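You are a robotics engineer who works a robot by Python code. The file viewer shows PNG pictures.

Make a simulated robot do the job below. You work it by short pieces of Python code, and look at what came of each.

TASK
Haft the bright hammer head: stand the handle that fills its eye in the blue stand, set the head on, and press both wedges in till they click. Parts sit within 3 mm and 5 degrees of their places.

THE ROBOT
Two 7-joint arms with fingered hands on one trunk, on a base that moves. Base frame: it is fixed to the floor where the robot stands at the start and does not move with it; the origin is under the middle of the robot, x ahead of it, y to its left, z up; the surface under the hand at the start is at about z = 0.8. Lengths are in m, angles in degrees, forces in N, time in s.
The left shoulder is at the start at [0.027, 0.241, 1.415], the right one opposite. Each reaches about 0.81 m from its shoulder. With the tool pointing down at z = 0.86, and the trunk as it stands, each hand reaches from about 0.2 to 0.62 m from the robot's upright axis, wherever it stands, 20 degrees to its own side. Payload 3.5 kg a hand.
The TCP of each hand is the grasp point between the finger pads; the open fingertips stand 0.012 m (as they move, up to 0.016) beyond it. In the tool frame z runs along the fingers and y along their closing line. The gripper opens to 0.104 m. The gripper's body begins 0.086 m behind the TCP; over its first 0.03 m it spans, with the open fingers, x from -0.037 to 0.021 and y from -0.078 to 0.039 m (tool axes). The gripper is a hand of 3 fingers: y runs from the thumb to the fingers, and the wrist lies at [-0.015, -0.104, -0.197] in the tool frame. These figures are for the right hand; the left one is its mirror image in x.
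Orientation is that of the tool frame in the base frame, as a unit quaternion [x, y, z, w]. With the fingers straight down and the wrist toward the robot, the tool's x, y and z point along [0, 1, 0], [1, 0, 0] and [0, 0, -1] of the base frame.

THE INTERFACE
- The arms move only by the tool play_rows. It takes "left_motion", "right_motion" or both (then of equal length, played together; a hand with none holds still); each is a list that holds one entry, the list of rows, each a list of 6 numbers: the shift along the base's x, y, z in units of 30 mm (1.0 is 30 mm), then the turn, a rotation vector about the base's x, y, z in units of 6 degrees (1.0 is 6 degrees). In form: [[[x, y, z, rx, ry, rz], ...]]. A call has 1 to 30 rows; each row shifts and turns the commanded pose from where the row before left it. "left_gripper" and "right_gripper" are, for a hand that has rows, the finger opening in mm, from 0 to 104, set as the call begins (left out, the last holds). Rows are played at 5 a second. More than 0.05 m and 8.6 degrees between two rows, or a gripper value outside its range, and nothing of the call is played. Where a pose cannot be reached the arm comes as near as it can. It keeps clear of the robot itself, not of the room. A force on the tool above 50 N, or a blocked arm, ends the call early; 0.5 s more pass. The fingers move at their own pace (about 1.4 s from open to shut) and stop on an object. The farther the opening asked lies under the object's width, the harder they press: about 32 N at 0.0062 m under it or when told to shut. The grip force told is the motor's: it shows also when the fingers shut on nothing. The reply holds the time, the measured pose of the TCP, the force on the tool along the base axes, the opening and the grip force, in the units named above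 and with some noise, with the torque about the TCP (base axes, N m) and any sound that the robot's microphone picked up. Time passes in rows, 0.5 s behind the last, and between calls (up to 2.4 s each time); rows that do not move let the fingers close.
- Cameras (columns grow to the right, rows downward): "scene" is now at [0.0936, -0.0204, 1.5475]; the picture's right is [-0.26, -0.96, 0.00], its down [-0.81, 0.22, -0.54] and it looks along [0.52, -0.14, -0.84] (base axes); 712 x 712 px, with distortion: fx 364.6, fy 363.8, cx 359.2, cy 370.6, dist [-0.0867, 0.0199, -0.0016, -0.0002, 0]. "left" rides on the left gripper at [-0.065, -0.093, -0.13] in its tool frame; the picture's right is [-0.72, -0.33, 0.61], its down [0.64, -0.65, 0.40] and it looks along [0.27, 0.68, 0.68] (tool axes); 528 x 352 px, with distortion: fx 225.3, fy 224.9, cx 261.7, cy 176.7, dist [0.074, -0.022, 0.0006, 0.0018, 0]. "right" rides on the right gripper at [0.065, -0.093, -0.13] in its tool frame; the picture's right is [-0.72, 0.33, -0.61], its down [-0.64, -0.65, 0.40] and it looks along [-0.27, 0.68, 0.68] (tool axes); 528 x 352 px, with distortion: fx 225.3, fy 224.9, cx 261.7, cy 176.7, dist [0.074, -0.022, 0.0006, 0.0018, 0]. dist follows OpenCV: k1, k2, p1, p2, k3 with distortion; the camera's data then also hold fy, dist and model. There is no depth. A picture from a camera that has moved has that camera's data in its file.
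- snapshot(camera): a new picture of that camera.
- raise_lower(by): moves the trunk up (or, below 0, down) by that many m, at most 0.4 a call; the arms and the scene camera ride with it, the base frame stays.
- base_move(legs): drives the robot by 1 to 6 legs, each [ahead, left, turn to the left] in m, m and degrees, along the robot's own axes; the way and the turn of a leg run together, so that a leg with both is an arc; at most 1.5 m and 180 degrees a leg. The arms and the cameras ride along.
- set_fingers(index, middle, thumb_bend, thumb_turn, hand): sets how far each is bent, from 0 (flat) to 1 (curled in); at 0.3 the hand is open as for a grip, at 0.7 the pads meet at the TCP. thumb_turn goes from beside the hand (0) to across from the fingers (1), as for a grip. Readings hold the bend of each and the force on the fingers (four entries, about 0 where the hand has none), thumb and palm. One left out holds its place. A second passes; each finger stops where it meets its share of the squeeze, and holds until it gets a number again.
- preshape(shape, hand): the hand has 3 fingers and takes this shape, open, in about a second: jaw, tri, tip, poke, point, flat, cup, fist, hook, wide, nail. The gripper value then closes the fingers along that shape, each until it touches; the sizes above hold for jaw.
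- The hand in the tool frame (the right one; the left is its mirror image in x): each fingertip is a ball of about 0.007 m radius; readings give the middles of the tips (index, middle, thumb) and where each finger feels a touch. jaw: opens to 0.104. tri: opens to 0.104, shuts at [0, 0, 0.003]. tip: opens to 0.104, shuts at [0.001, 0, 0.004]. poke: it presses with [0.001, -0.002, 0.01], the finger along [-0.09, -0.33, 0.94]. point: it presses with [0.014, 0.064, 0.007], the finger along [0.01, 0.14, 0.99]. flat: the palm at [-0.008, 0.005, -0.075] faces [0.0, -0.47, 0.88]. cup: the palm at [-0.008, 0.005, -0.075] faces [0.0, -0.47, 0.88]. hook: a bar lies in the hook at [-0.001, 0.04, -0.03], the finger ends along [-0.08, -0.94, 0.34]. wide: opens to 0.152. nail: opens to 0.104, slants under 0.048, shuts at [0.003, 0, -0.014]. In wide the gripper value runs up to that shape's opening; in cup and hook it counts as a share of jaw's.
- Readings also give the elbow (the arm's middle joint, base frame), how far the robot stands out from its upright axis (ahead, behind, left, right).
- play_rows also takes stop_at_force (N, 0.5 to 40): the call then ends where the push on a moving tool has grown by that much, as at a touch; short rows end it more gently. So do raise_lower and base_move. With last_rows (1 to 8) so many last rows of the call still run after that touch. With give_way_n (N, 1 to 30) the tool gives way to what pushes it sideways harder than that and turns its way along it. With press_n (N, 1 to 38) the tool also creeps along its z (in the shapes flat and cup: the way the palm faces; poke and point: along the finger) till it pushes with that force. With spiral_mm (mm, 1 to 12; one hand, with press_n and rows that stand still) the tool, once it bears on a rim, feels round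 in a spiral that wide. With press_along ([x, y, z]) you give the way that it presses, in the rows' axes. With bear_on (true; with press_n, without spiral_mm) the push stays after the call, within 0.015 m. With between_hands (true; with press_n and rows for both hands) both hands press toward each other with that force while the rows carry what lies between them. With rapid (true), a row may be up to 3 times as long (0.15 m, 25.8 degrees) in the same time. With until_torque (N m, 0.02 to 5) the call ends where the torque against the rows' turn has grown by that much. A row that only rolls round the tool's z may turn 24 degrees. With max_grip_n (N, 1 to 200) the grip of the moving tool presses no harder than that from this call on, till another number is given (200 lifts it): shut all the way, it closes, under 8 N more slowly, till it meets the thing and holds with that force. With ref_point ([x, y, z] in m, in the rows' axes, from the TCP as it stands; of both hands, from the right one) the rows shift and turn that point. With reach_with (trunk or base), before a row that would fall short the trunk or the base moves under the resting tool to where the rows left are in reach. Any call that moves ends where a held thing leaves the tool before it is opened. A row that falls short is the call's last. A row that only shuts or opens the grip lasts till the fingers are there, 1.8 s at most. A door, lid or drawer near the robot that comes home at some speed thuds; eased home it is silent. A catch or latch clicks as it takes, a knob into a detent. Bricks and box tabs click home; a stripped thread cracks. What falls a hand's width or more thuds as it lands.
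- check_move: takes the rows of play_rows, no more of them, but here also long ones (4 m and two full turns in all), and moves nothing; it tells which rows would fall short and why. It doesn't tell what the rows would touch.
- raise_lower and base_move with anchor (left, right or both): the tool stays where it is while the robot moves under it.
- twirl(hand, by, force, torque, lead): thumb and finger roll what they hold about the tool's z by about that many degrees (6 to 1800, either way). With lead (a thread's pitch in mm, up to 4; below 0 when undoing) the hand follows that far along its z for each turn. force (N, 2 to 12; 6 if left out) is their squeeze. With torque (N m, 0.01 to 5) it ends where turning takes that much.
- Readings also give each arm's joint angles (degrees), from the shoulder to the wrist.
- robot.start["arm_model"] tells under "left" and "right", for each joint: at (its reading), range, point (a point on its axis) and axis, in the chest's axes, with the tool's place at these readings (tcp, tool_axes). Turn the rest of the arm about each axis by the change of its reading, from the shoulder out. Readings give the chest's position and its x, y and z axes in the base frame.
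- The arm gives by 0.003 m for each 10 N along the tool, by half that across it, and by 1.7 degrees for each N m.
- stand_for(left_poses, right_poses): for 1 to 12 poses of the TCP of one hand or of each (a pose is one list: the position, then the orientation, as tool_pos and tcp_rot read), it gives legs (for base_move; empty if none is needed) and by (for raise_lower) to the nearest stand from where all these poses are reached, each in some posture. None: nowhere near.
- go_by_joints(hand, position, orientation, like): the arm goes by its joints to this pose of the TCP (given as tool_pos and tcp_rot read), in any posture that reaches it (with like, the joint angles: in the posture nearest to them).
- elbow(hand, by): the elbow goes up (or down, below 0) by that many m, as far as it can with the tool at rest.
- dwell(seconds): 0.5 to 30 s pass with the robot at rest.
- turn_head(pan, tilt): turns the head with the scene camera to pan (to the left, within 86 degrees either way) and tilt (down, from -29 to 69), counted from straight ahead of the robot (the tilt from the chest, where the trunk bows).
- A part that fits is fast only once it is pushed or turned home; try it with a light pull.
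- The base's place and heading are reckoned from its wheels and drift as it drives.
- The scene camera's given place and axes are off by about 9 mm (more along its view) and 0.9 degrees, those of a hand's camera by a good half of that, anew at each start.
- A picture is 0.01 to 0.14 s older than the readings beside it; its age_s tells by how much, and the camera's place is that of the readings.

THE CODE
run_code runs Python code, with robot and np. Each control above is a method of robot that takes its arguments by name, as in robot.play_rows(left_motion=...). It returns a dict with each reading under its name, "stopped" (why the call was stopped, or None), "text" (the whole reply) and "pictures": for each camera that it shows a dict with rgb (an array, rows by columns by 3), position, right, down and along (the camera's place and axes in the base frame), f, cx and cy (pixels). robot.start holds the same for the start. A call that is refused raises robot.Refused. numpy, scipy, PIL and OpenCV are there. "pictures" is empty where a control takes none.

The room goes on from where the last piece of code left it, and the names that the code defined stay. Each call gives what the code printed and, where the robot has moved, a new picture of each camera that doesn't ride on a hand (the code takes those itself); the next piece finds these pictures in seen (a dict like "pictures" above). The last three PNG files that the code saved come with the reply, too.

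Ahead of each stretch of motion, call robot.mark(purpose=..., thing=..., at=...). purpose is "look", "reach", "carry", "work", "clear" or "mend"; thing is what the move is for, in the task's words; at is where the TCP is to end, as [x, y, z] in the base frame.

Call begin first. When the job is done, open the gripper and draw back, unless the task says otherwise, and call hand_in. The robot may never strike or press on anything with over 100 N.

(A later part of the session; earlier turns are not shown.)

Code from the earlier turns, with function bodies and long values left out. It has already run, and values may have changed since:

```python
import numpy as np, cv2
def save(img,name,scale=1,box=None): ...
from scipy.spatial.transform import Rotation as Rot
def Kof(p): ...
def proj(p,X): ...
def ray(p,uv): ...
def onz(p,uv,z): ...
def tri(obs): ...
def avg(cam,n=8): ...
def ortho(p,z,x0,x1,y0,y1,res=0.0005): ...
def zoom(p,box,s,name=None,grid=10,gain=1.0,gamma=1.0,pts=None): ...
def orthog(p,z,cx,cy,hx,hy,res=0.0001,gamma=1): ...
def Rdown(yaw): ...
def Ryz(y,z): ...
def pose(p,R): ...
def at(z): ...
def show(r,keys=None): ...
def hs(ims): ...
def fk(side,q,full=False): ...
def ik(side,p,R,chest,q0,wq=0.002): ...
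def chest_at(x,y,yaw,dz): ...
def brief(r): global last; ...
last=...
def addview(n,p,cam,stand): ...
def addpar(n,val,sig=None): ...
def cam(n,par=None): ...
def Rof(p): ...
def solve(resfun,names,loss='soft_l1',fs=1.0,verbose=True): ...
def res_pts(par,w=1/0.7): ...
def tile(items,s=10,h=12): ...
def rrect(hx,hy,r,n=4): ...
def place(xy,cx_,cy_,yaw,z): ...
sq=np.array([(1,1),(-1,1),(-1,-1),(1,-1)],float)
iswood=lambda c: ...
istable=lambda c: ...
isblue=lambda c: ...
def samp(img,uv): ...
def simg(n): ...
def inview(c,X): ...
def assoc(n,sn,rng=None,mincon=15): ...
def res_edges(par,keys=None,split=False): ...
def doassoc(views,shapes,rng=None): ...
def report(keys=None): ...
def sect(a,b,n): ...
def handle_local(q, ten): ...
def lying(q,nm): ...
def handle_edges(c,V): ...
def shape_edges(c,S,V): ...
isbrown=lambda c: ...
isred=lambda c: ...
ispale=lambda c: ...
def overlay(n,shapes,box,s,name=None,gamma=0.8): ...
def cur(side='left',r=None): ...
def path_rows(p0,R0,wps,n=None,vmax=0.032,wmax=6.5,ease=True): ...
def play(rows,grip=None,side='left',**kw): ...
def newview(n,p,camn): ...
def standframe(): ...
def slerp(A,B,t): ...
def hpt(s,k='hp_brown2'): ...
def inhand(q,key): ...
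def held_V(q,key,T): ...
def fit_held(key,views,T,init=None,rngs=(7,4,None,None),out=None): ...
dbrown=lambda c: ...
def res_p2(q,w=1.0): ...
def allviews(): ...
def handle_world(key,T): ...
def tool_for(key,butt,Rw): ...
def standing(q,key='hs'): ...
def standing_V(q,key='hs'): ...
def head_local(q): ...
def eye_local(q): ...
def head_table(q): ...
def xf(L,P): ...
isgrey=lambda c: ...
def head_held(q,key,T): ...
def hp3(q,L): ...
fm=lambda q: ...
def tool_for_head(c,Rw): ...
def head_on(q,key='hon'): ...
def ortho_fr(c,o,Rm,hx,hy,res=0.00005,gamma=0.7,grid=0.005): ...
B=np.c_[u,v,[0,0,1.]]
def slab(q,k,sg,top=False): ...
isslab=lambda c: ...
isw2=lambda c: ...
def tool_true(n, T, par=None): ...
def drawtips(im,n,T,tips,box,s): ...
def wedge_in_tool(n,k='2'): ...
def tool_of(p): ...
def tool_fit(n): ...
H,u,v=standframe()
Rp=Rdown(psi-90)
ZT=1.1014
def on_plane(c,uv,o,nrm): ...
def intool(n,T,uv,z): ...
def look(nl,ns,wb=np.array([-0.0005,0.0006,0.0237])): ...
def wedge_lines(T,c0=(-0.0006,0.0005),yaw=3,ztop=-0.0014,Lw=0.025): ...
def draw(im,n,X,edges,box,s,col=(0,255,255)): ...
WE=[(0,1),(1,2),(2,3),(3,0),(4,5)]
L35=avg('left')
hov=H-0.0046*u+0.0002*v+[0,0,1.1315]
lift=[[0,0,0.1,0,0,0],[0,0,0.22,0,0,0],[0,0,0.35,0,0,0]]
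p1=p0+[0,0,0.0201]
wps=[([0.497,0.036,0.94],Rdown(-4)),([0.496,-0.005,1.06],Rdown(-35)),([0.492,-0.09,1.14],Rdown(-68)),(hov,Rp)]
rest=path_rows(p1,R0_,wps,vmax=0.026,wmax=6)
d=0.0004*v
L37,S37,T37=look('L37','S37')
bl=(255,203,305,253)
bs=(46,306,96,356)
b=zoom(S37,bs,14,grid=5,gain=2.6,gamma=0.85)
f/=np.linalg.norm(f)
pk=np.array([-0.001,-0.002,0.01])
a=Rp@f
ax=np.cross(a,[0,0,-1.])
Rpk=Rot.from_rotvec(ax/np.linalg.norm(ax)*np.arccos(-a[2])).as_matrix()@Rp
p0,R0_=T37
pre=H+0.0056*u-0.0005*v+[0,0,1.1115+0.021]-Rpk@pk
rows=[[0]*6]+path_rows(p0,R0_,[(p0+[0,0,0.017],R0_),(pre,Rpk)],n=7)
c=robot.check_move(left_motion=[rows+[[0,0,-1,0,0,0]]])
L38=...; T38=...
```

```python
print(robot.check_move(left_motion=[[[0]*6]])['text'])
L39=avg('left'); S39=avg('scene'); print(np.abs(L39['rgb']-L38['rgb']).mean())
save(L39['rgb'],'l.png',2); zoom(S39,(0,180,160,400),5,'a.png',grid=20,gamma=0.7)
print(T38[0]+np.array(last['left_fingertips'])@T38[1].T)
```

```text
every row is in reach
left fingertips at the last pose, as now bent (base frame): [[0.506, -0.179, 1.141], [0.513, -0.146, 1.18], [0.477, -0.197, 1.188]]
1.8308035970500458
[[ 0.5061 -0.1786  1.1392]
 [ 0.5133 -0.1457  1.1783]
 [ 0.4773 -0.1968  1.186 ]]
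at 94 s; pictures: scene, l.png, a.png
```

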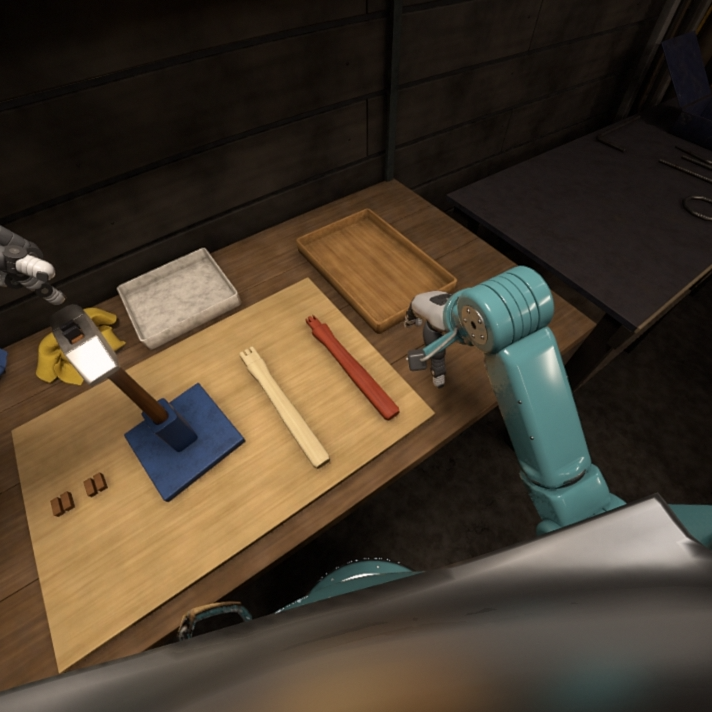

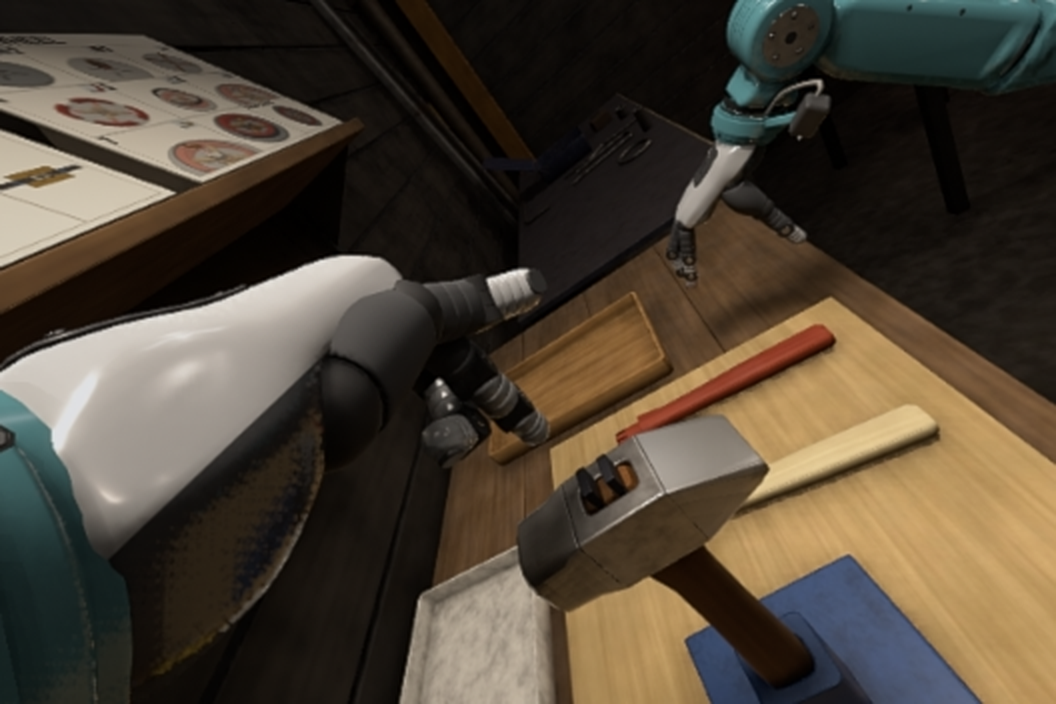

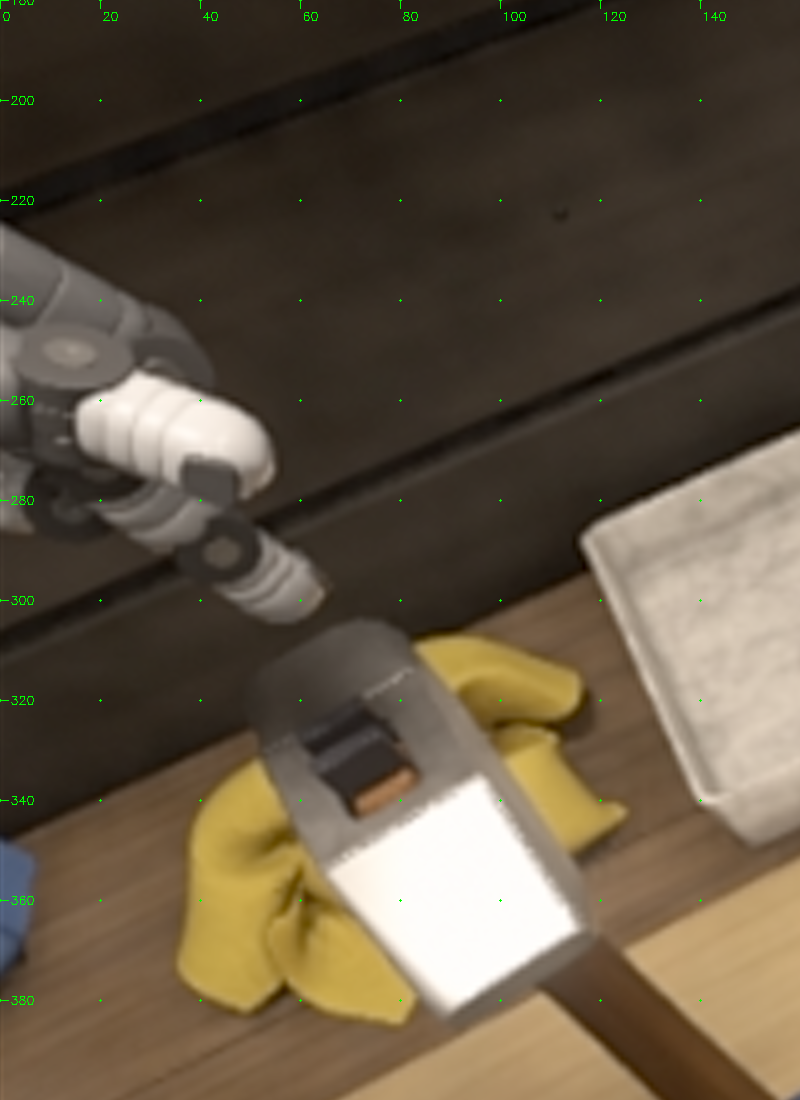

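```python
r=robot.dwell(seconds=0.5); brief(r)
L39=avg('left'); save(L39['rgb'],'l.png',2)
```

```text
time_s: 94.4
left_tool_pos: [0.5046, -0.1629, 1.1422]
left_tcp_rot: [0.981, 0.092, -0.029, 0.169]
left_contact_force: [-1.4, 0.1, -0.1]
left_mean force: [0.04, 0.26, -0.32]
left_ft_torque: [0.01, 0.0, -0.02]
left_finger_gap: 0.0001
left_grasp_force: 0.2
left_shape: poke
left_bend: [0.59, 0.92, 0.0, 0.08]
left_finger forces: [0.1, 0.0, 0.0, 0.0, 0.0, 0.0]
left_fingertips: [[0.0001, 0.0141, 0.0061], [0.0093, -0.0027, -0.0463], [-0.0354, 0.0388, -0.0307]]
left_joint angles: [-36.2, 108.1, 42.9, 114.4, 142.7, -39.2, -45.0]
left_elbow: [0.3194, 0.2108, 1.3132]
robot x, y, heading: [0.0223, -0.2406, -17.9]
chest position: [0.0532, -0.2506, 1.2467]
chest axes: [[0.947, -0.3061, -0.0971], [0.3076, 0.9515, 0.0], [0.0924, -0.0299, 0.9953]]
at 94 s; pictures: scene, l.png
```

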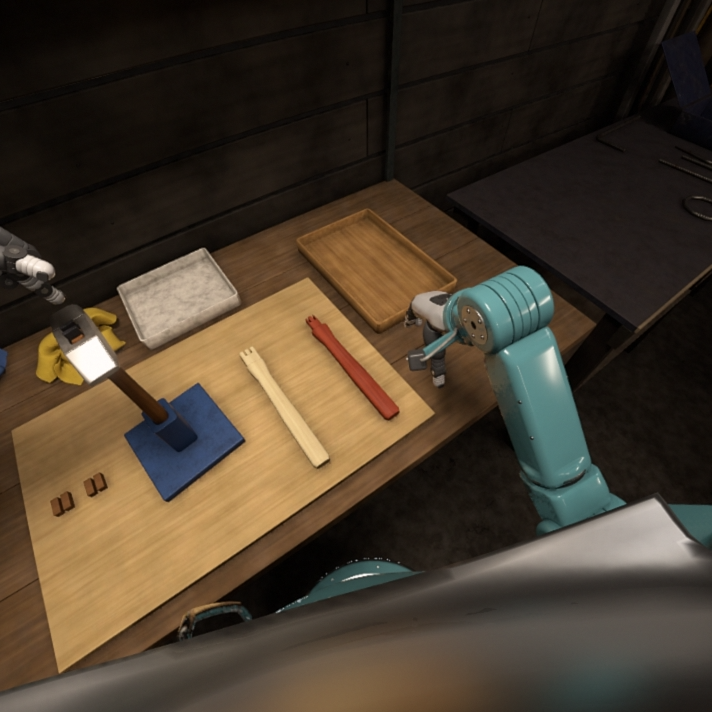

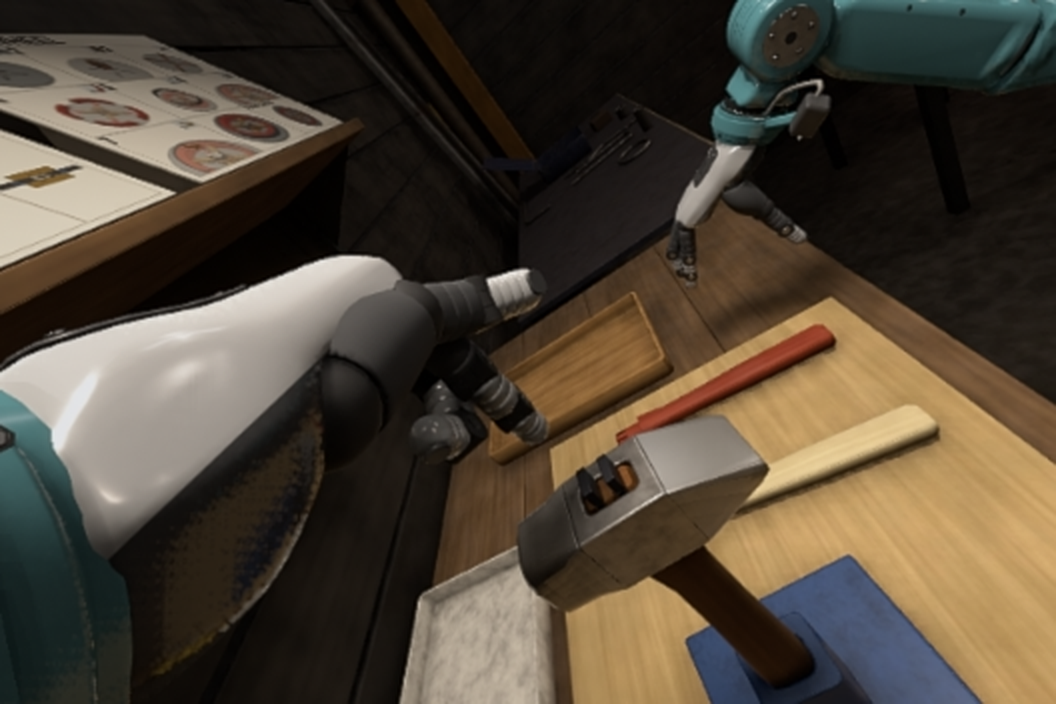

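```python
r=play([[0]*6]*3,max_grip_n=200)
L39=avg('left'); save(L39['rgb'],'l.png',2)
```

```text
time_s: 95.6
left_tool_pos: [0.5046, -0.1629, 1.1422]
left_tcp_rot: [0.981, 0.092, -0.029, 0.169]
left_contact_force: [0.0, -0.6, 1.0]
left_mean force: [0.0, 0.38, 0.06]
left_ft_torque: [0.01, 0.0, -0.01]
left_finger_gap: 0.0001
left_grasp_force: 0.2
left_shape: poke
left_bend: [0.59, 0.93, 0.0, 0.08]
left_finger forces: [0.0, 0.1, 0.0, 0.0, 0.0, 0.0]
left_fingertips: [[0.0001, 0.0141, 0.0061], [0.0095, -0.0028, -0.0475], [-0.0353, 0.0389, -0.0293]]
left_joint angles: [-36.2, 108.2, 42.9, 114.4, 142.7, -39.2, -45.0]
left_elbow: [0.3166, 0.2129, 1.3137]
left joints allow a turn about the tool's z of: [160.0, -50.0]
robot x, y, heading: [0.0223, -0.2406, -17.9]
chest position: [0.0532, -0.2506, 1.2467]
chest axes: [[0.947, -0.3061, -0.0971], [0.3076, 0.9515, 0.0], [0.0924, -0.0299, 0.9953]]
at 96 s; pictures: scene, l.png
```

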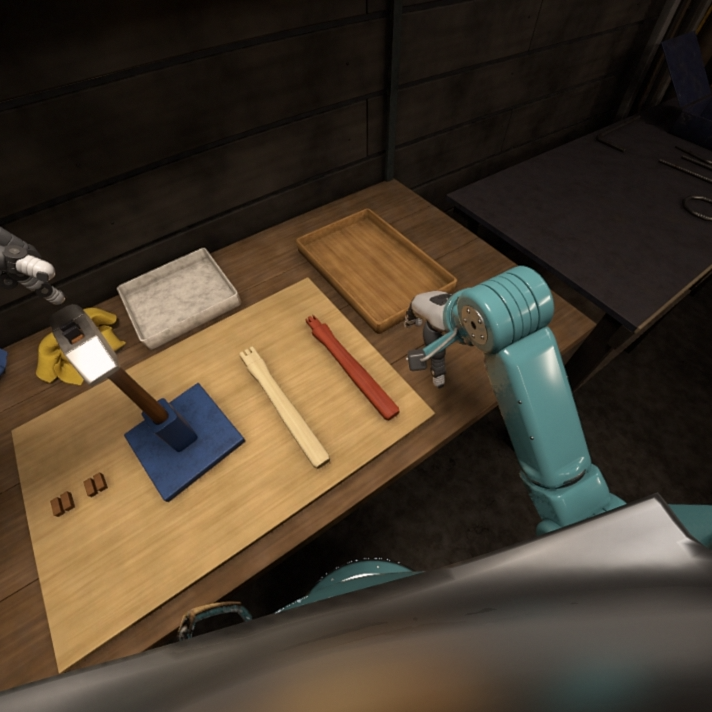

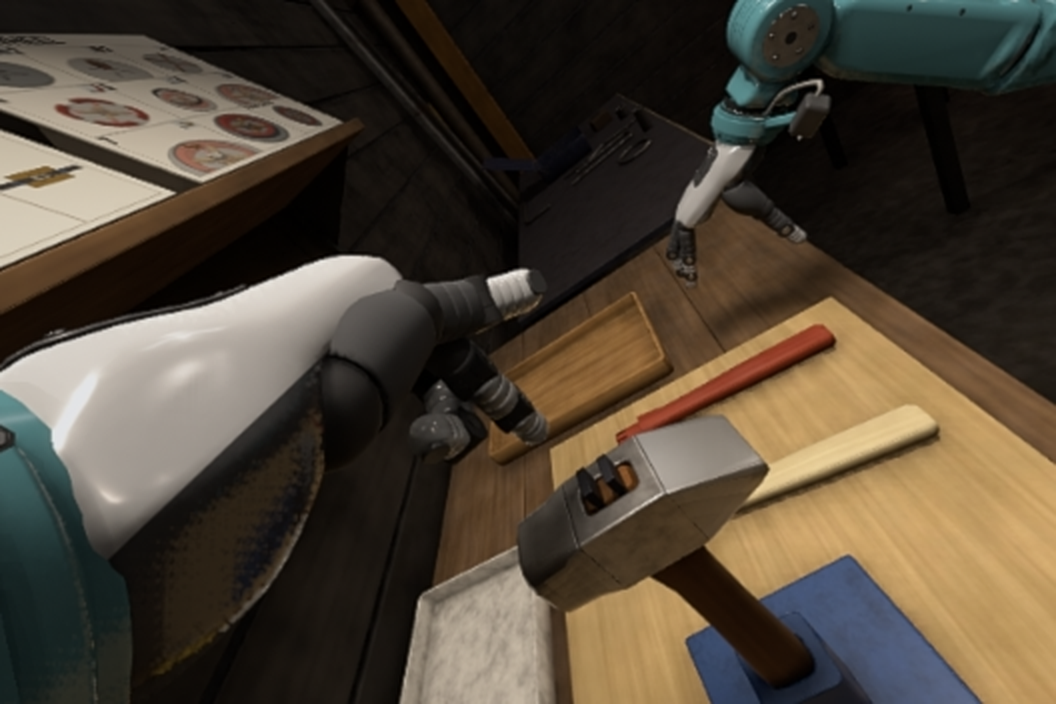

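```python
L40,S40,T40=look('L40','S40')
tip=np.array([0.0,0.0139,0.0064]); tw=T40[0]+T40[1]@tip; print('tip by readings',(tw-H)@B*1000)
bl=(245,195,325,262); bs=(35,280,95,347)
a=zoom(L40,bl,10,grid=5,gain=1.4,gamma=0.8); b=zoom(S40,bs,10,grid=5,gain=2,gamma=0.85)
drawtips(a,'L40',T40,[tip],bl,10); drawtips(b,'S40',T40,[tip],bs,10); save(hs([a,b]),'l.png')
save(np.vstack([hs([ortho_fr(cam(n),H+[0,0,z],B,0.014,0.014,0.00006,gamma=0.45) for n in ('L40','S40')]) for z in (1.1105,1.112)]),'a.png')
```

```text
tool uvz [   7.7587    1.9003 1141.4195] [-19.525    1.5087  -0.2607] wedge bottom [   5.157    -6.3161 1119.3283]
tip by readings [   7.3299  -13.3194 1139.8871]
at 96 s; pictures: l.png, a.png
```

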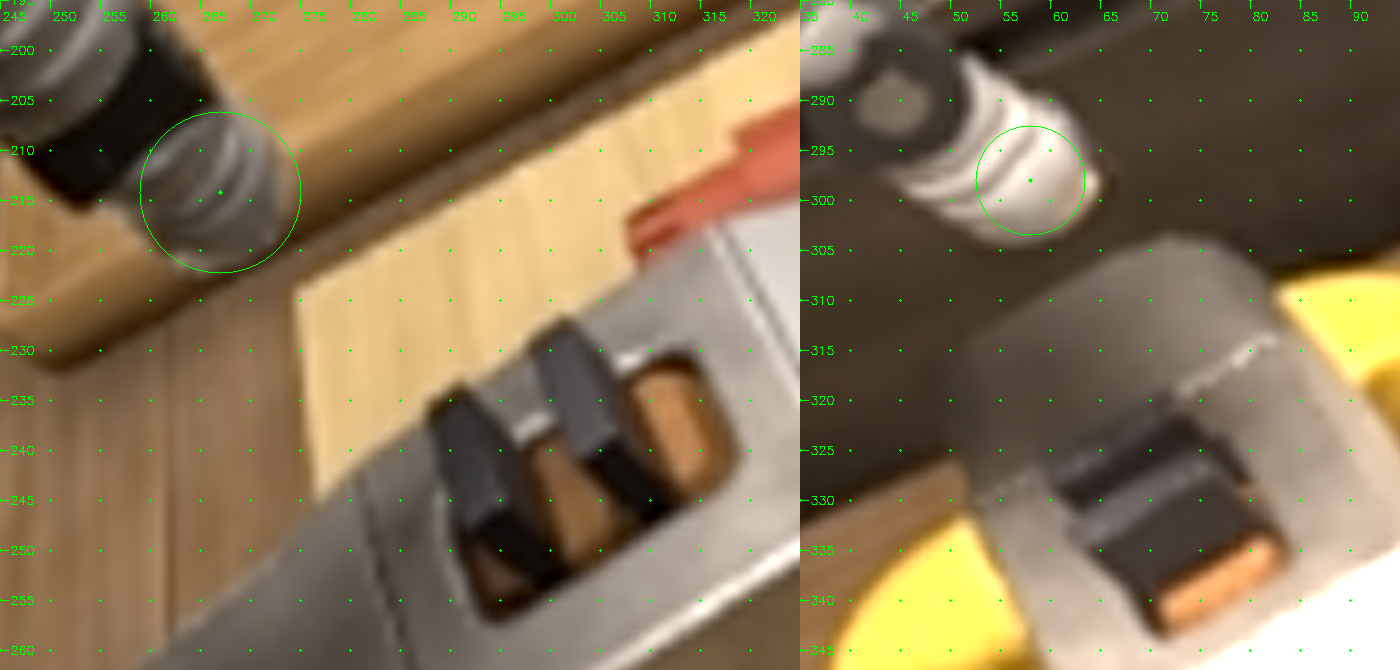

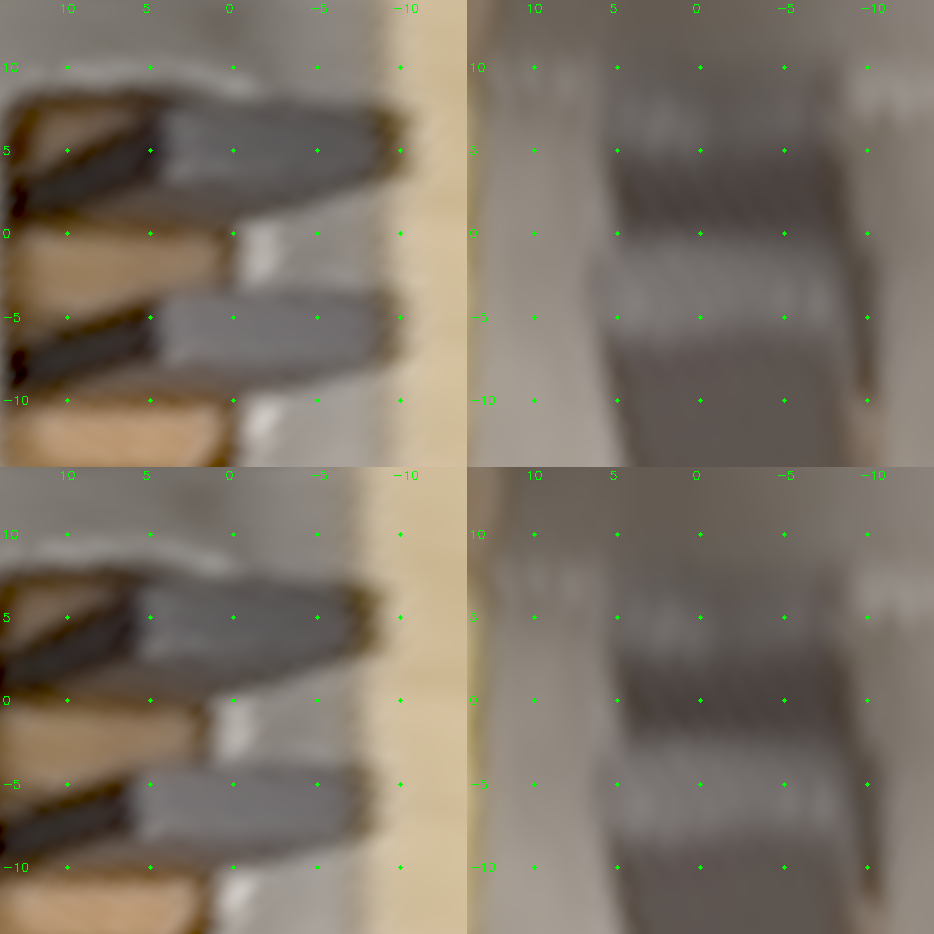

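```python
dip=(on_plane(cam('S40'),[(43.8,290.2)],H+0.0*u,u)[0]-H)@B*1000; print('DIP uvz',dip,'finger lean deg',np.degrees(np.arctan2(dip[1]+13.3,dip[2]-1139.9)))
Rq=slerp(Rp,Rpk,0.55)
def poke_pose(uu,vv,z): return H+uu*u+vv*v+[0,0,z]-Rq@tip
tg=poke_pose(0.0050,-0.0006,1.1118+0.007+0.003)
robot.mark(purpose='reach',thing='first wedge',at=list(map(float,tg)))
rows=path_rows(T40[0],T40[1],[(tg+[0,0,0.005],Rq),(tg,Rq)],n=5)
r=play(rows)
L41,S41,T41=look('L41','S41'); print('tip',(T41[0]+T41[1]@tip-H)@B*1000)
bl=(250,197,310,257); bs=(42,292,102,352)
a=zoom(L41,bl,11,grid=5,gain=1.4,gamma=0.8); b=zoom(S41,bs,11,grid=5,gain=2,gamma=0.85)
drawtips(a,'L41',T41,[tip],bl,11); drawtips(b,'S41',T41,[tip],bs,11)
def wtop(uu,vv,z): return H+np.array([(uu+a_*0.0022,vv+b_*0.0073,z) for a_,b_ in sq])@B.T
RE=[(0,1),(1,2),(2,3),(3,0)]
for uu in (0.005,-0.0059): draw(a,'L41',wtop(uu,-0.0008,1.1118),RE,bl,11); draw(b,'S41',wtop(uu,-0.0008,1.1118),RE,bs,11)
save(hs([a,b]),'l.png')
```

```text
DIP uvz [  -0.      -10.001  1158.0692] finger lean deg 10.291039633635027
time_s: 97.1
left_tool_pos: [0.499, -0.1525, 1.1261]
left_tcp_rot: [0.99, 0.097, -0.018, 0.098]
left_contact_force: [-0.7, -0.8, 0.2]
left_ft_torque: [-0.02, 0.01, -0.01]
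left_finger_gap: 0.0001
left_grasp_force: 0.1
left_shape: poke
left_bend: [0.59, 0.93, 0.0, 0.08]
left_finger forces: [0.0, 0.1, 0.0, 0.1, 0.0, 0.0]
left_fingertips: [[0.0001, 0.0141, 0.0061], [0.0095, -0.0028, -0.0475], [-0.036, 0.0394, -0.0307]]
left_joint angles: [-31.7, 111.4, 38.2, 116.2, 134.5, -40.6, -37.0]
left_elbow: [0.3178, 0.2025, 1.3305]
left joints allow a turn about the tool's z of: [160.0, -30.0]
robot x, y, heading: [0.0223, -0.2406, -17.9]
chest position: [0.0532, -0.2507, 1.2467]
chest axes: [[0.947, -0.3061, -0.0972], [0.3076, 0.9515, 0.0], [0.0925, -0.0299, 0.9953]]
tool uvz [   6.3822   14.2415 1126.4957] [-11.3064   1.0717   0.278 ] wedge bottom [   4.5926    9.1692 1103.4009]
tip [   6.171    -0.6182 1122.8469]
at 97 s; pictures: scene, l.png
```

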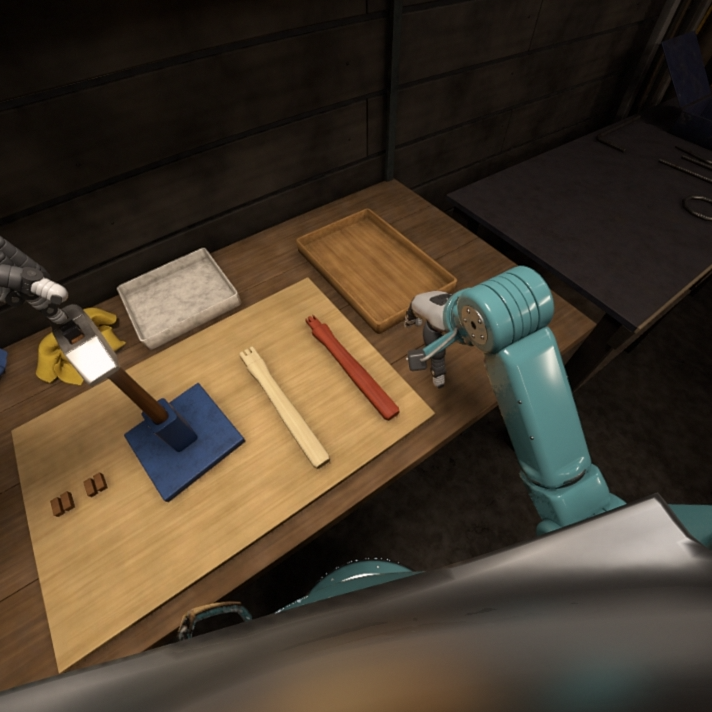

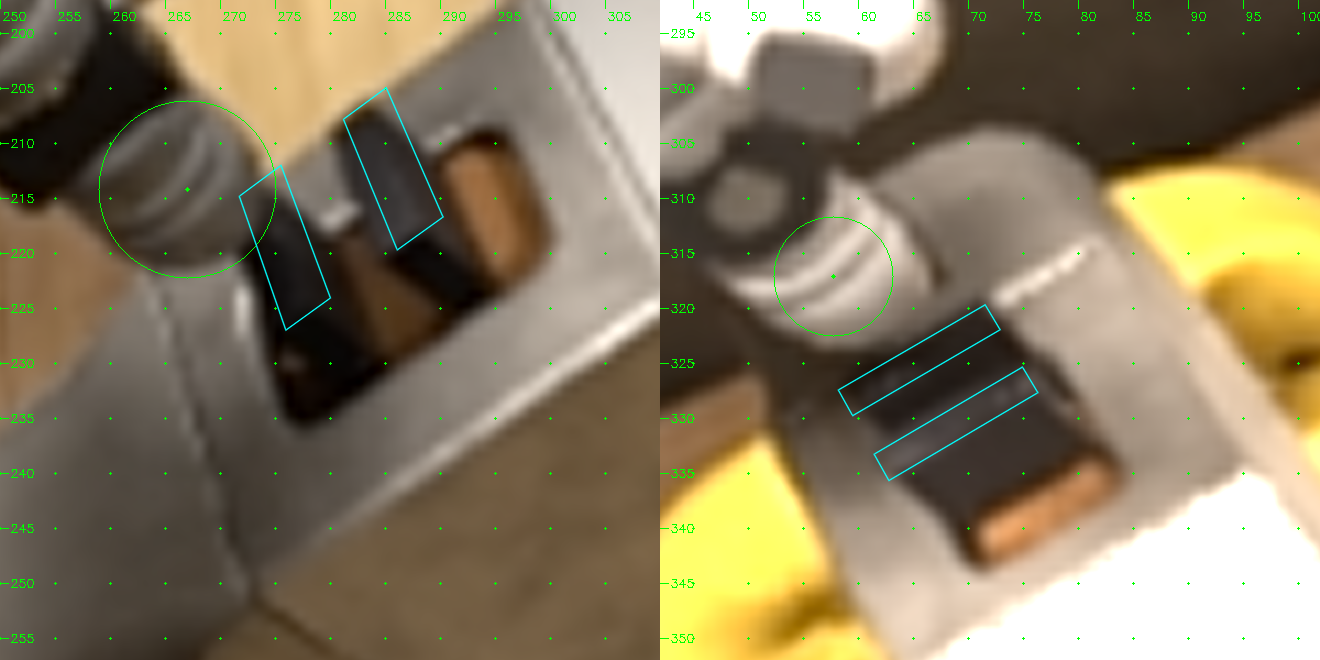

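```python
robot.mark(purpose='work',thing='first wedge',at=list(map(float,T41[0]-[0,0,0.006])))
d=-0.0006*u
r=play([list(np.r_[d/0.03,0,0,0])]+[[0]*6]*7,press_n=15,press_along=[0,0,-1])
L42,S42,T42=look('L42','S42'); tp=np.array(last['left_fingertips'][0]); print('tip',(T42[0]+T42[1]@tp-H)@B*1000)
a=zoom(L42,bl,11,grid=5,gain=1.4,gamma=0.8); b=zoom(S42,bs,11,grid=5,gain=2,gamma=0.85)
for uu in (0.005,-0.0059): draw(a,'L42',wtop(uu,-0.0008,1.1118),RE,bl,11); draw(b,'S42',wtop(uu,-0.0008,1.1118),RE,bs,11)
save(hs([a,b]),'l.png')
```

```text
time_s: 99.3
left_tool_pos: [0.4993, -0.1545, 1.1194]
left_tcp_rot: [0.989, 0.097, -0.015, 0.106]
left_contact_force: [1.5, -4.0, 13.4]
left_mean force: [0.18, -1.43, 13.07]
left_ft_torque: [-0.2, -0.01, 0.05]
left_finger_gap: 0.0001
left_grasp_force: 0.0
left_shape: poke
left_bend: [0.66, 0.93, 0.0, 0.07]
left_finger forces: [13.8, 0.0, 0.0, 0.0, 0.0, 0.0]
left_fingertips: [[-0.001, 0.006, 0.0045], [0.0095, -0.0028, -0.0475], [-0.0366, 0.039, -0.0307]]
left_touch: [[-0.0019, 0.0103, 0.012], -, -]
left_joint angles: [-33.0, 110.9, 38.1, 116.7, 134.2, -38.7, -37.9]
left_elbow: [0.3222, 0.206, 1.3298]
left joints allow a turn about the tool's z of: [160.0, -30.0]
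robot x, y, heading: [0.0223, -0.2406, -17.9]
chest position: [0.0514, -0.2527, 1.247]
chest axes: [[0.947, -0.3062, -0.0967], [0.3077, 0.9515, 0.0008], [0.0917, -0.0305, 0.9953]]
heard: snap
tool uvz [   5.7452   10.8202 1119.7255] [-12.1378   0.5325   0.4317] wedge bottom [   4.1187    5.3746 1096.7038]
tip [   4.6055    4.023  1116.6032]
at 99 s; pictures: scene, l.png
```

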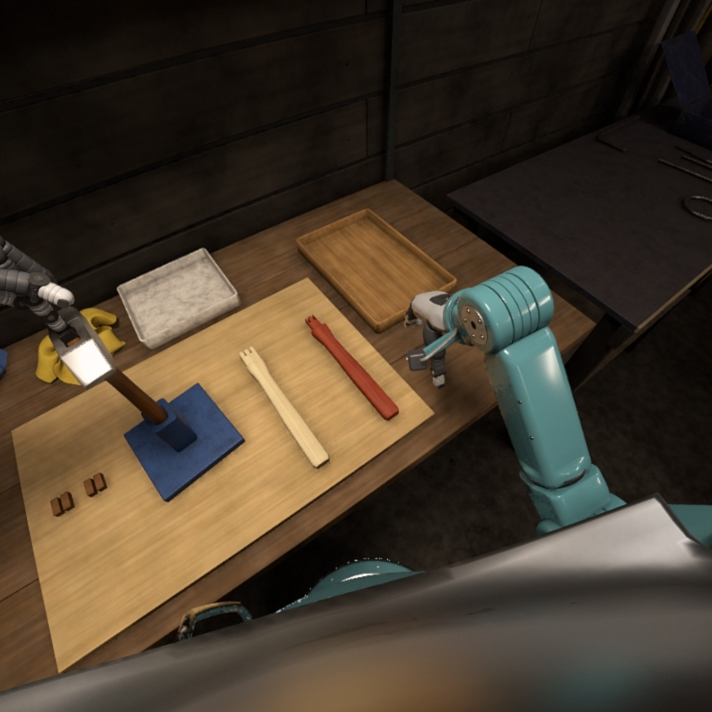

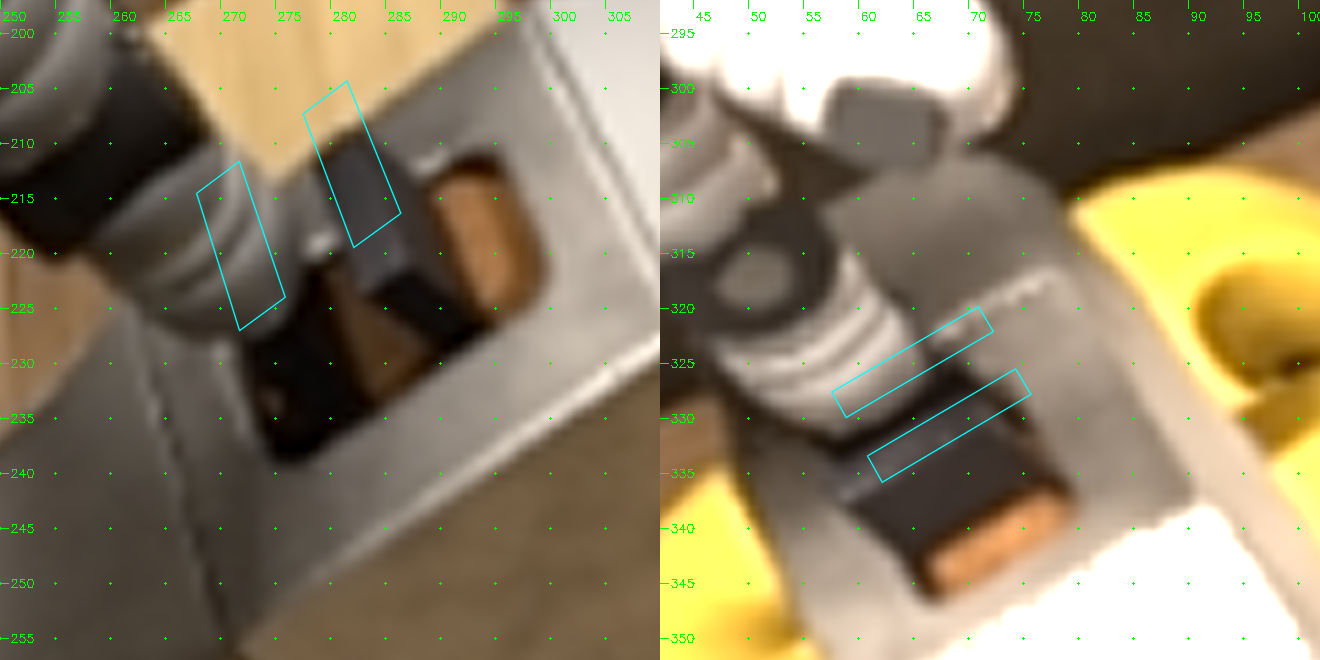

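```python
Rq=Rpk
tg=poke_pose(-0.0056,-0.001,1.1118+0.007+0.005)
robot.mark(purpose='reach',thing='second wedge',at=list(map(float,tg)))
p0,R0_=T42
rows=[[0,0.01,0.06,0,0,0],[0,0.02,0.1,0,0,0],[0,0.02,0.14,0,0,0]]
p1=p0+[0,0.0015,0.009]
rows+=path_rows(p1+0.0022*v-[0,0,0.0012],Rot.from_rotvec(u*np.radians(0.9)).as_matrix()@R0_,[(tg,Rq)],n=4)
r=play(rows)
L43,S43,T43=look('L43','S43'); tp=np.array(last['left_fingertips'][0]); print('tip',(T43[0]+T43[1]@tp-H)@B*1000)
a=zoom(L43,bl,11,grid=5,gain=1.4,gamma=0.8); b=zoom(S43,bs,11,grid=5,gain=2,gamma=0.85)
drawtips(a,'L43',T43,[tp],bl,11); drawtips(b,'S43',T43,[tp],bs,11)
for uu in (0.005,-0.0059): draw(a,'L43',wtop(uu,-0.0008,1.1118),RE,bl,11); draw(b,'S43',wtop(uu,-0.0008,1.1118),RE,bs,11)
save(hs([a,b]),'l.png')
save(hs([ortho_fr(cam(n),H+[0,0,ZT],B,0.024,0.021,0.00006,gamma=0.5) for n in ('L43','S43')]),'a.png')
```

```text
time_s: 101.3
left_tool_pos: [0.4889, -0.1528, 1.1202]
left_tcp_rot: [0.98, 0.094, -0.03, 0.173]
left_contact_force: [3.5, 2.3, -0.4]
left_ft_torque: [0.04, -0.02, 0.06]
left_finger_gap: 0.0001
left_grasp_force: 0.1
left_shape: poke
left_bend: [0.65, 0.93, 0.0, 0.09]
left_finger forces: [0.9, 0.0, 0.1, 0.1, 0.1, 0.0]
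left_fingertips: [[-0.001, 0.0073, 0.0048], [0.0095, -0.0028, -0.0475], [-0.036, 0.0391, -0.0303]]
left_touch: [[-0.0029, 0.0066, 0.0108], -, -]
left_joint angles: [-35.4, 103.3, 39.8, 118.8, 138.7, -37.6, -44.8]
left_elbow: [0.305, 0.2231, 1.2953]
left joints allow a turn about the tool's z of: [160.0, -20.0]
robot x, y, heading: [0.0224, -0.2405, -17.9]
chest position: [0.0535, -0.2514, 1.2457]
chest axes: [[0.947, -0.3061, -0.0975], [0.3076, 0.9515, -0.0002], [0.0929, -0.0298, 0.9952]]
tool uvz [  -6.6441   15.0778 1119.6366] [-20.1838   1.7523  -0.1207] wedge bottom [  -9.3783    6.6277 1097.6498]
tip [  -7.9916    6.6156 1117.6605]
at 102 s; pictures: scene, l.png, a.png
```

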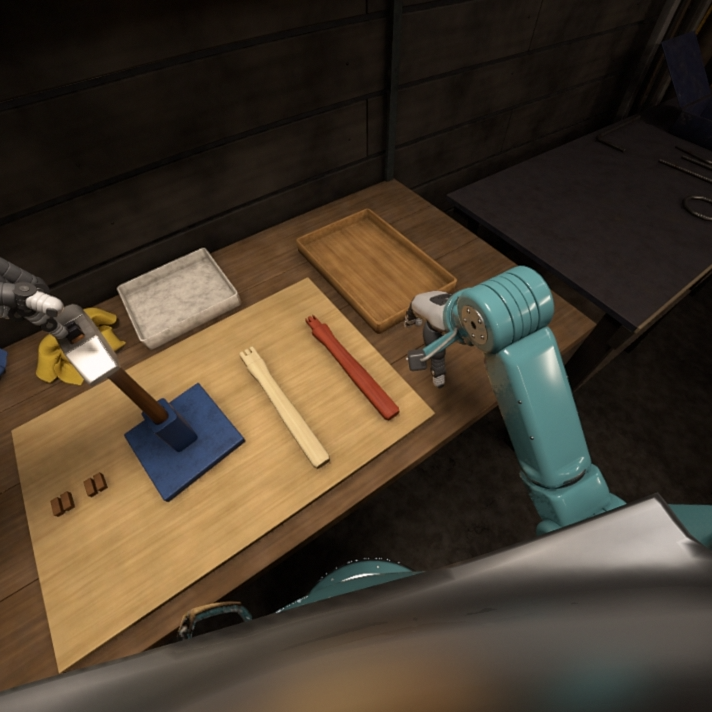

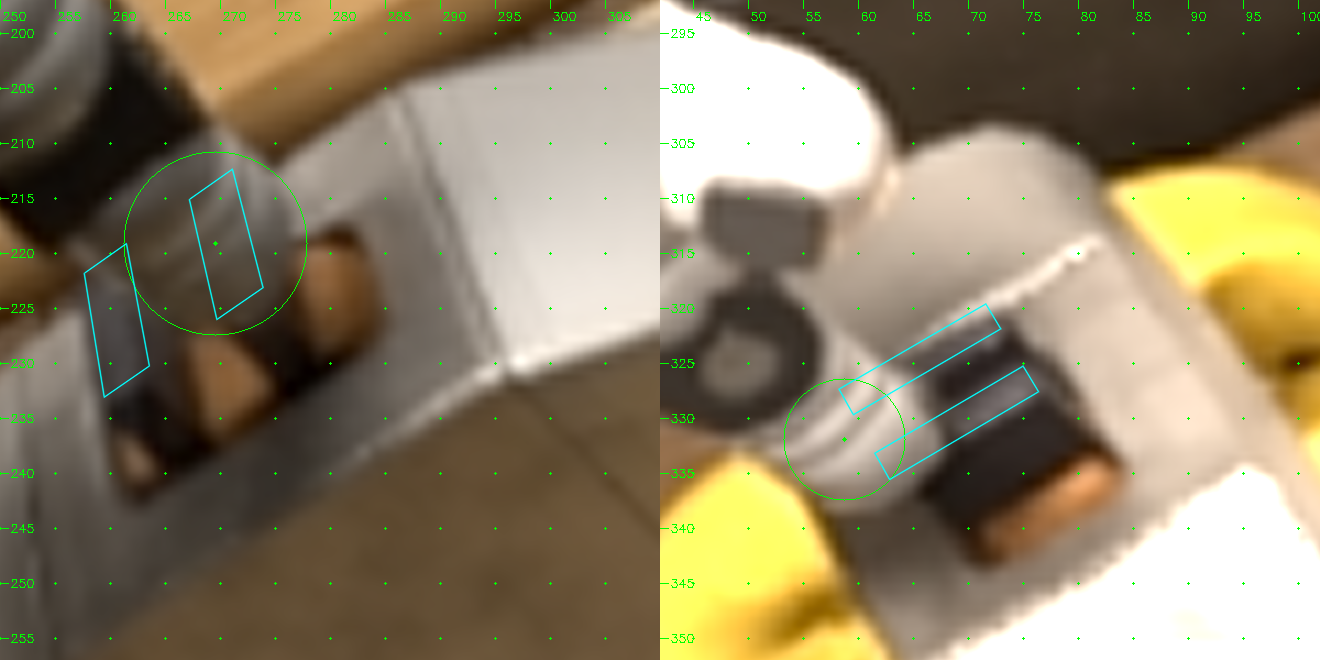

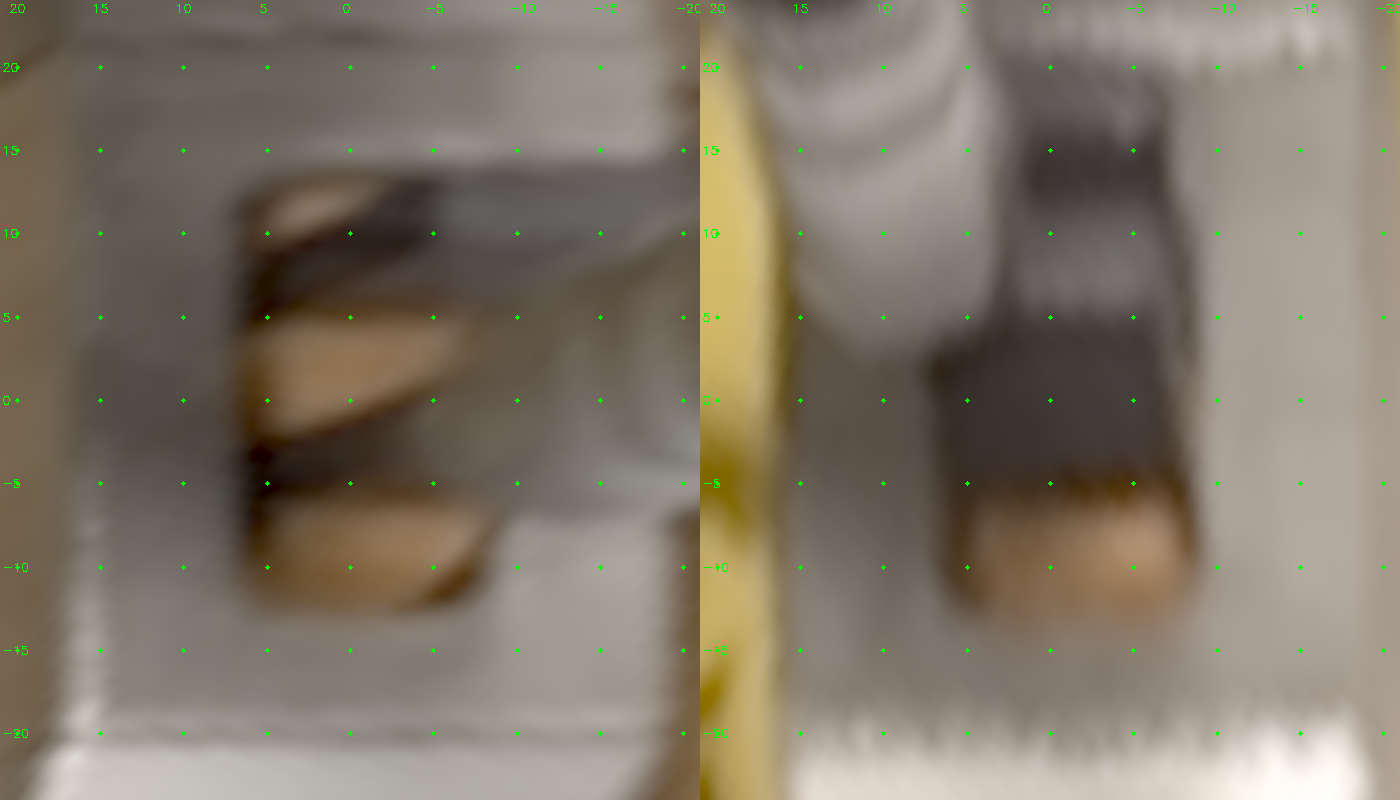

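```python
d=0.0021*u-0.0078*v
rows=[[0,0,0.09,0,0,0],list(np.r_[(d*0.35+[0,0,0.0015])/0.03,0,0,0]),list(np.r_[(d*0.65)/0.03,0,0,0])]
r=play(rows)
L44,S44,T44=look('L44','S44'); tp=np.array(last['left_fingertips'][0]); print('tip',(T44[0]+T44[1]@tp-H)@B*1000)
a=zoom(L44,bl,11,grid=5,gain=1.4,gamma=0.8); b=zoom(S44,bs,11,grid=5,gain=2,gamma=0.85)
drawtips(a,'L44',T44,[tp],bl,11); drawtips(b,'S44',T44,[tp],bs,11)
for uu in (0.005,-0.0059): draw(a,'L44',wtop(uu,-0.0008,1.1118),RE,bl,11); draw(b,'S44',wtop(uu,-0.0008,1.1118),RE,bs,11)
save(hs([a,b]),'l.png')
```

```text
time_s: 103.2
left_tool_pos: [0.4923, -0.1605, 1.1236]
left_tcp_rot: [0.98, 0.093, -0.03, 0.174]
left_contact_force: [-0.5, 0.5, 0.0]
left_ft_torque: [0.0, 0.01, -0.01]
left_finger_gap: 0.0001
left_grasp_force: 0.0
left_shape: poke
left_bend: [0.63, 0.93, 0.0, 0.08]
left_finger forces: [0.0, 0.1, 0.0, 0.0, 0.1, 0.0]
left_fingertips: [[-0.0014, 0.0108, 0.0062], [0.0095, -0.0028, -0.0475], [-0.036, 0.0391, -0.0303]]
left_joint angles: [-36.5, 105.7, 40.8, 117.7, 140.6, -36.7, -45.2]
left_elbow: [0.3127, 0.2175, 1.3027]
left joints allow a turn about the tool's z of: [160.0, -20.0]
robot x, y, heading: [0.0223, -0.2406, -17.9]
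chest position: [0.053, -0.2514, 1.2458]
chest axes: [[0.947, -0.3061, -0.0971], [0.3076, 0.9515, 0.0], [0.0924, -0.0298, 0.9953]]
tool uvz [  -2.7323    7.2372 1123.4183] [-20.1301   1.7498  -0.1347] wedge bottom [  -5.4628   -1.1926 1101.4232]
tip [  -4.5638   -4.9812 1121.3214]
at 103 s; pictures: scene, l.png
```

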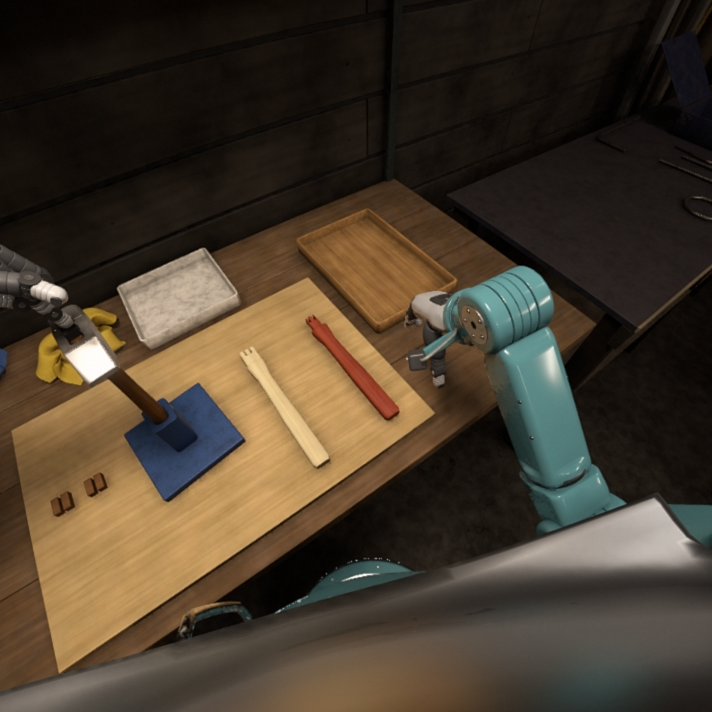

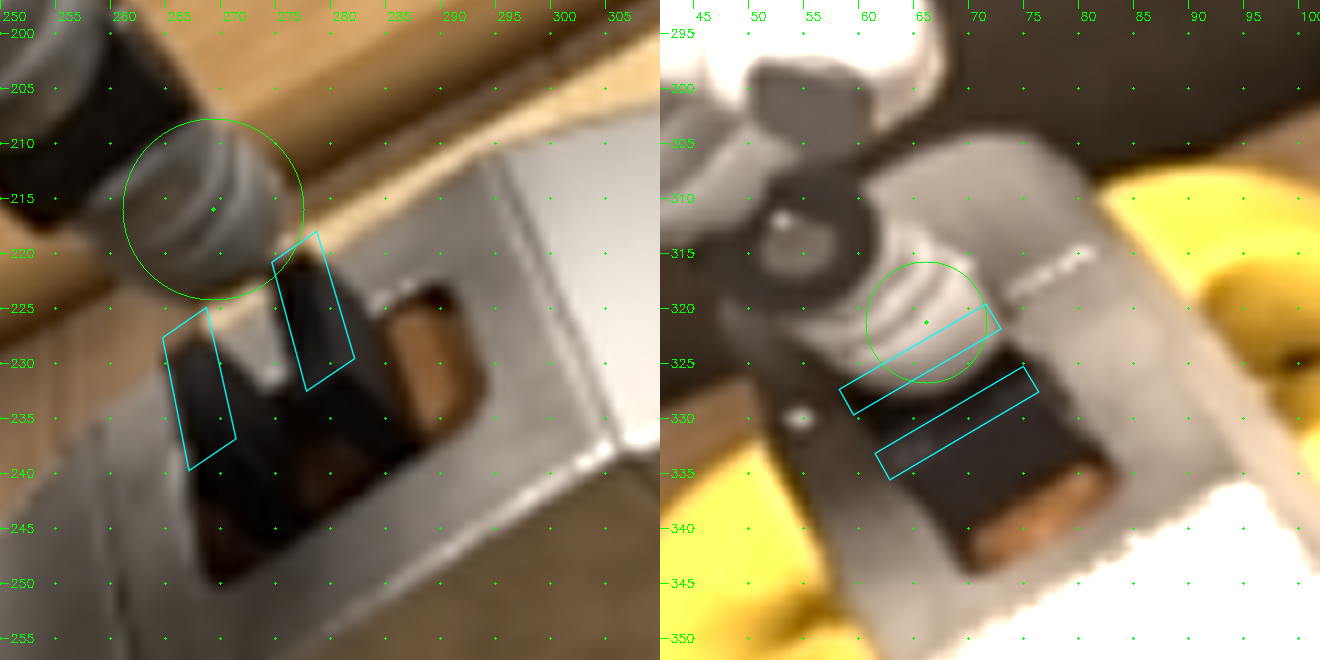

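```python
d=-0.0018*u+0.0032*v
r=robot.play_rows(left_motion=[[list(np.r_[d/0.03,0,0,0])]]); print(r['left_fingertips'][0],r['left_contact_force'])
robot.mark(purpose='work',thing='second wedge',at=list(map(float,T44[0]+d-[0,0,0.005])))
r=play([[0]*6]*7,press_n=14,press_along=[0,0,-1])
L45,S45,T45=look('L45','S45'); tp=np.array(last['left_fingertips'][0]); print('tip',(T45[0]+T45[1]@tp-H)@B*1000)
a=zoom(L45,bl,11,grid=5,gain=1.4,gamma=0.8); b=zoom(S45,bs,11,grid=5,gain=2,gamma=0.85)
for uu in (0.005,-0.0059): draw(a,'L45',wtop(uu,-0.0008,1.1118),RE,bl,11); draw(b,'S45',wtop(uu,-0.0008,1.1118),RE,bs,11)
save(hs([a,b]),'l.png')
```

```text
[-0.0014, 0.0108, 0.0062] [0.2, -0.1, 0.6]
time_s: 106.0
left_tool_pos: [0.4889, -0.1605, 1.1178]
left_tcp_rot: [0.979, 0.092, -0.029, 0.18]
left_contact_force: [1.0, -4.4, 14.9]
left_mean force: [-0.26, -0.84, 11.57]
left_ft_torque: [-0.23, 0.0, 0.01]
left_finger_gap: 0.0001
left_grasp_force: 0.1
left_shape: poke
left_bend: [0.69, 0.93, 0.0, 0.09]
left_finger forces: [15.1, 0.0, 0.0, 0.0, 0.0, 0.0]
left_fingertips: [[-0.0005, 0.0048, 0.0036], [0.0095, -0.0028, -0.0475], [-0.0359, 0.0398, -0.0305]]
left_touch: [[0.0003, 0.0079, 0.0108], -, -]
left_joint angles: [-37.0, 104.2, 40.4, 118.7, 140.1, -35.8, -46.2]
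left_elbow: [0.3092, 0.2228, 1.2966]
left joints allow a turn about the tool's z of: [160.0, -20.0]
robot x, y, heading: [0.0223, -0.2406, -17.9]
chest position: [0.0517, -0.2526, 1.2474]
chest axes: [[0.947, -0.3062, -0.0966], [0.3077, 0.9515, 0.0009], [0.0916, -0.0306, 0.9953]]
heard: snap
tool uvz [  -5.8673    8.996  1117.4611] [-20.9808   1.3535   0.0084] wedge bottom [  -8.49      0.211  1095.5923]
tip [  -6.6115    3.2533 1115.8127]
at 106 s; pictures: scene, l.png
```

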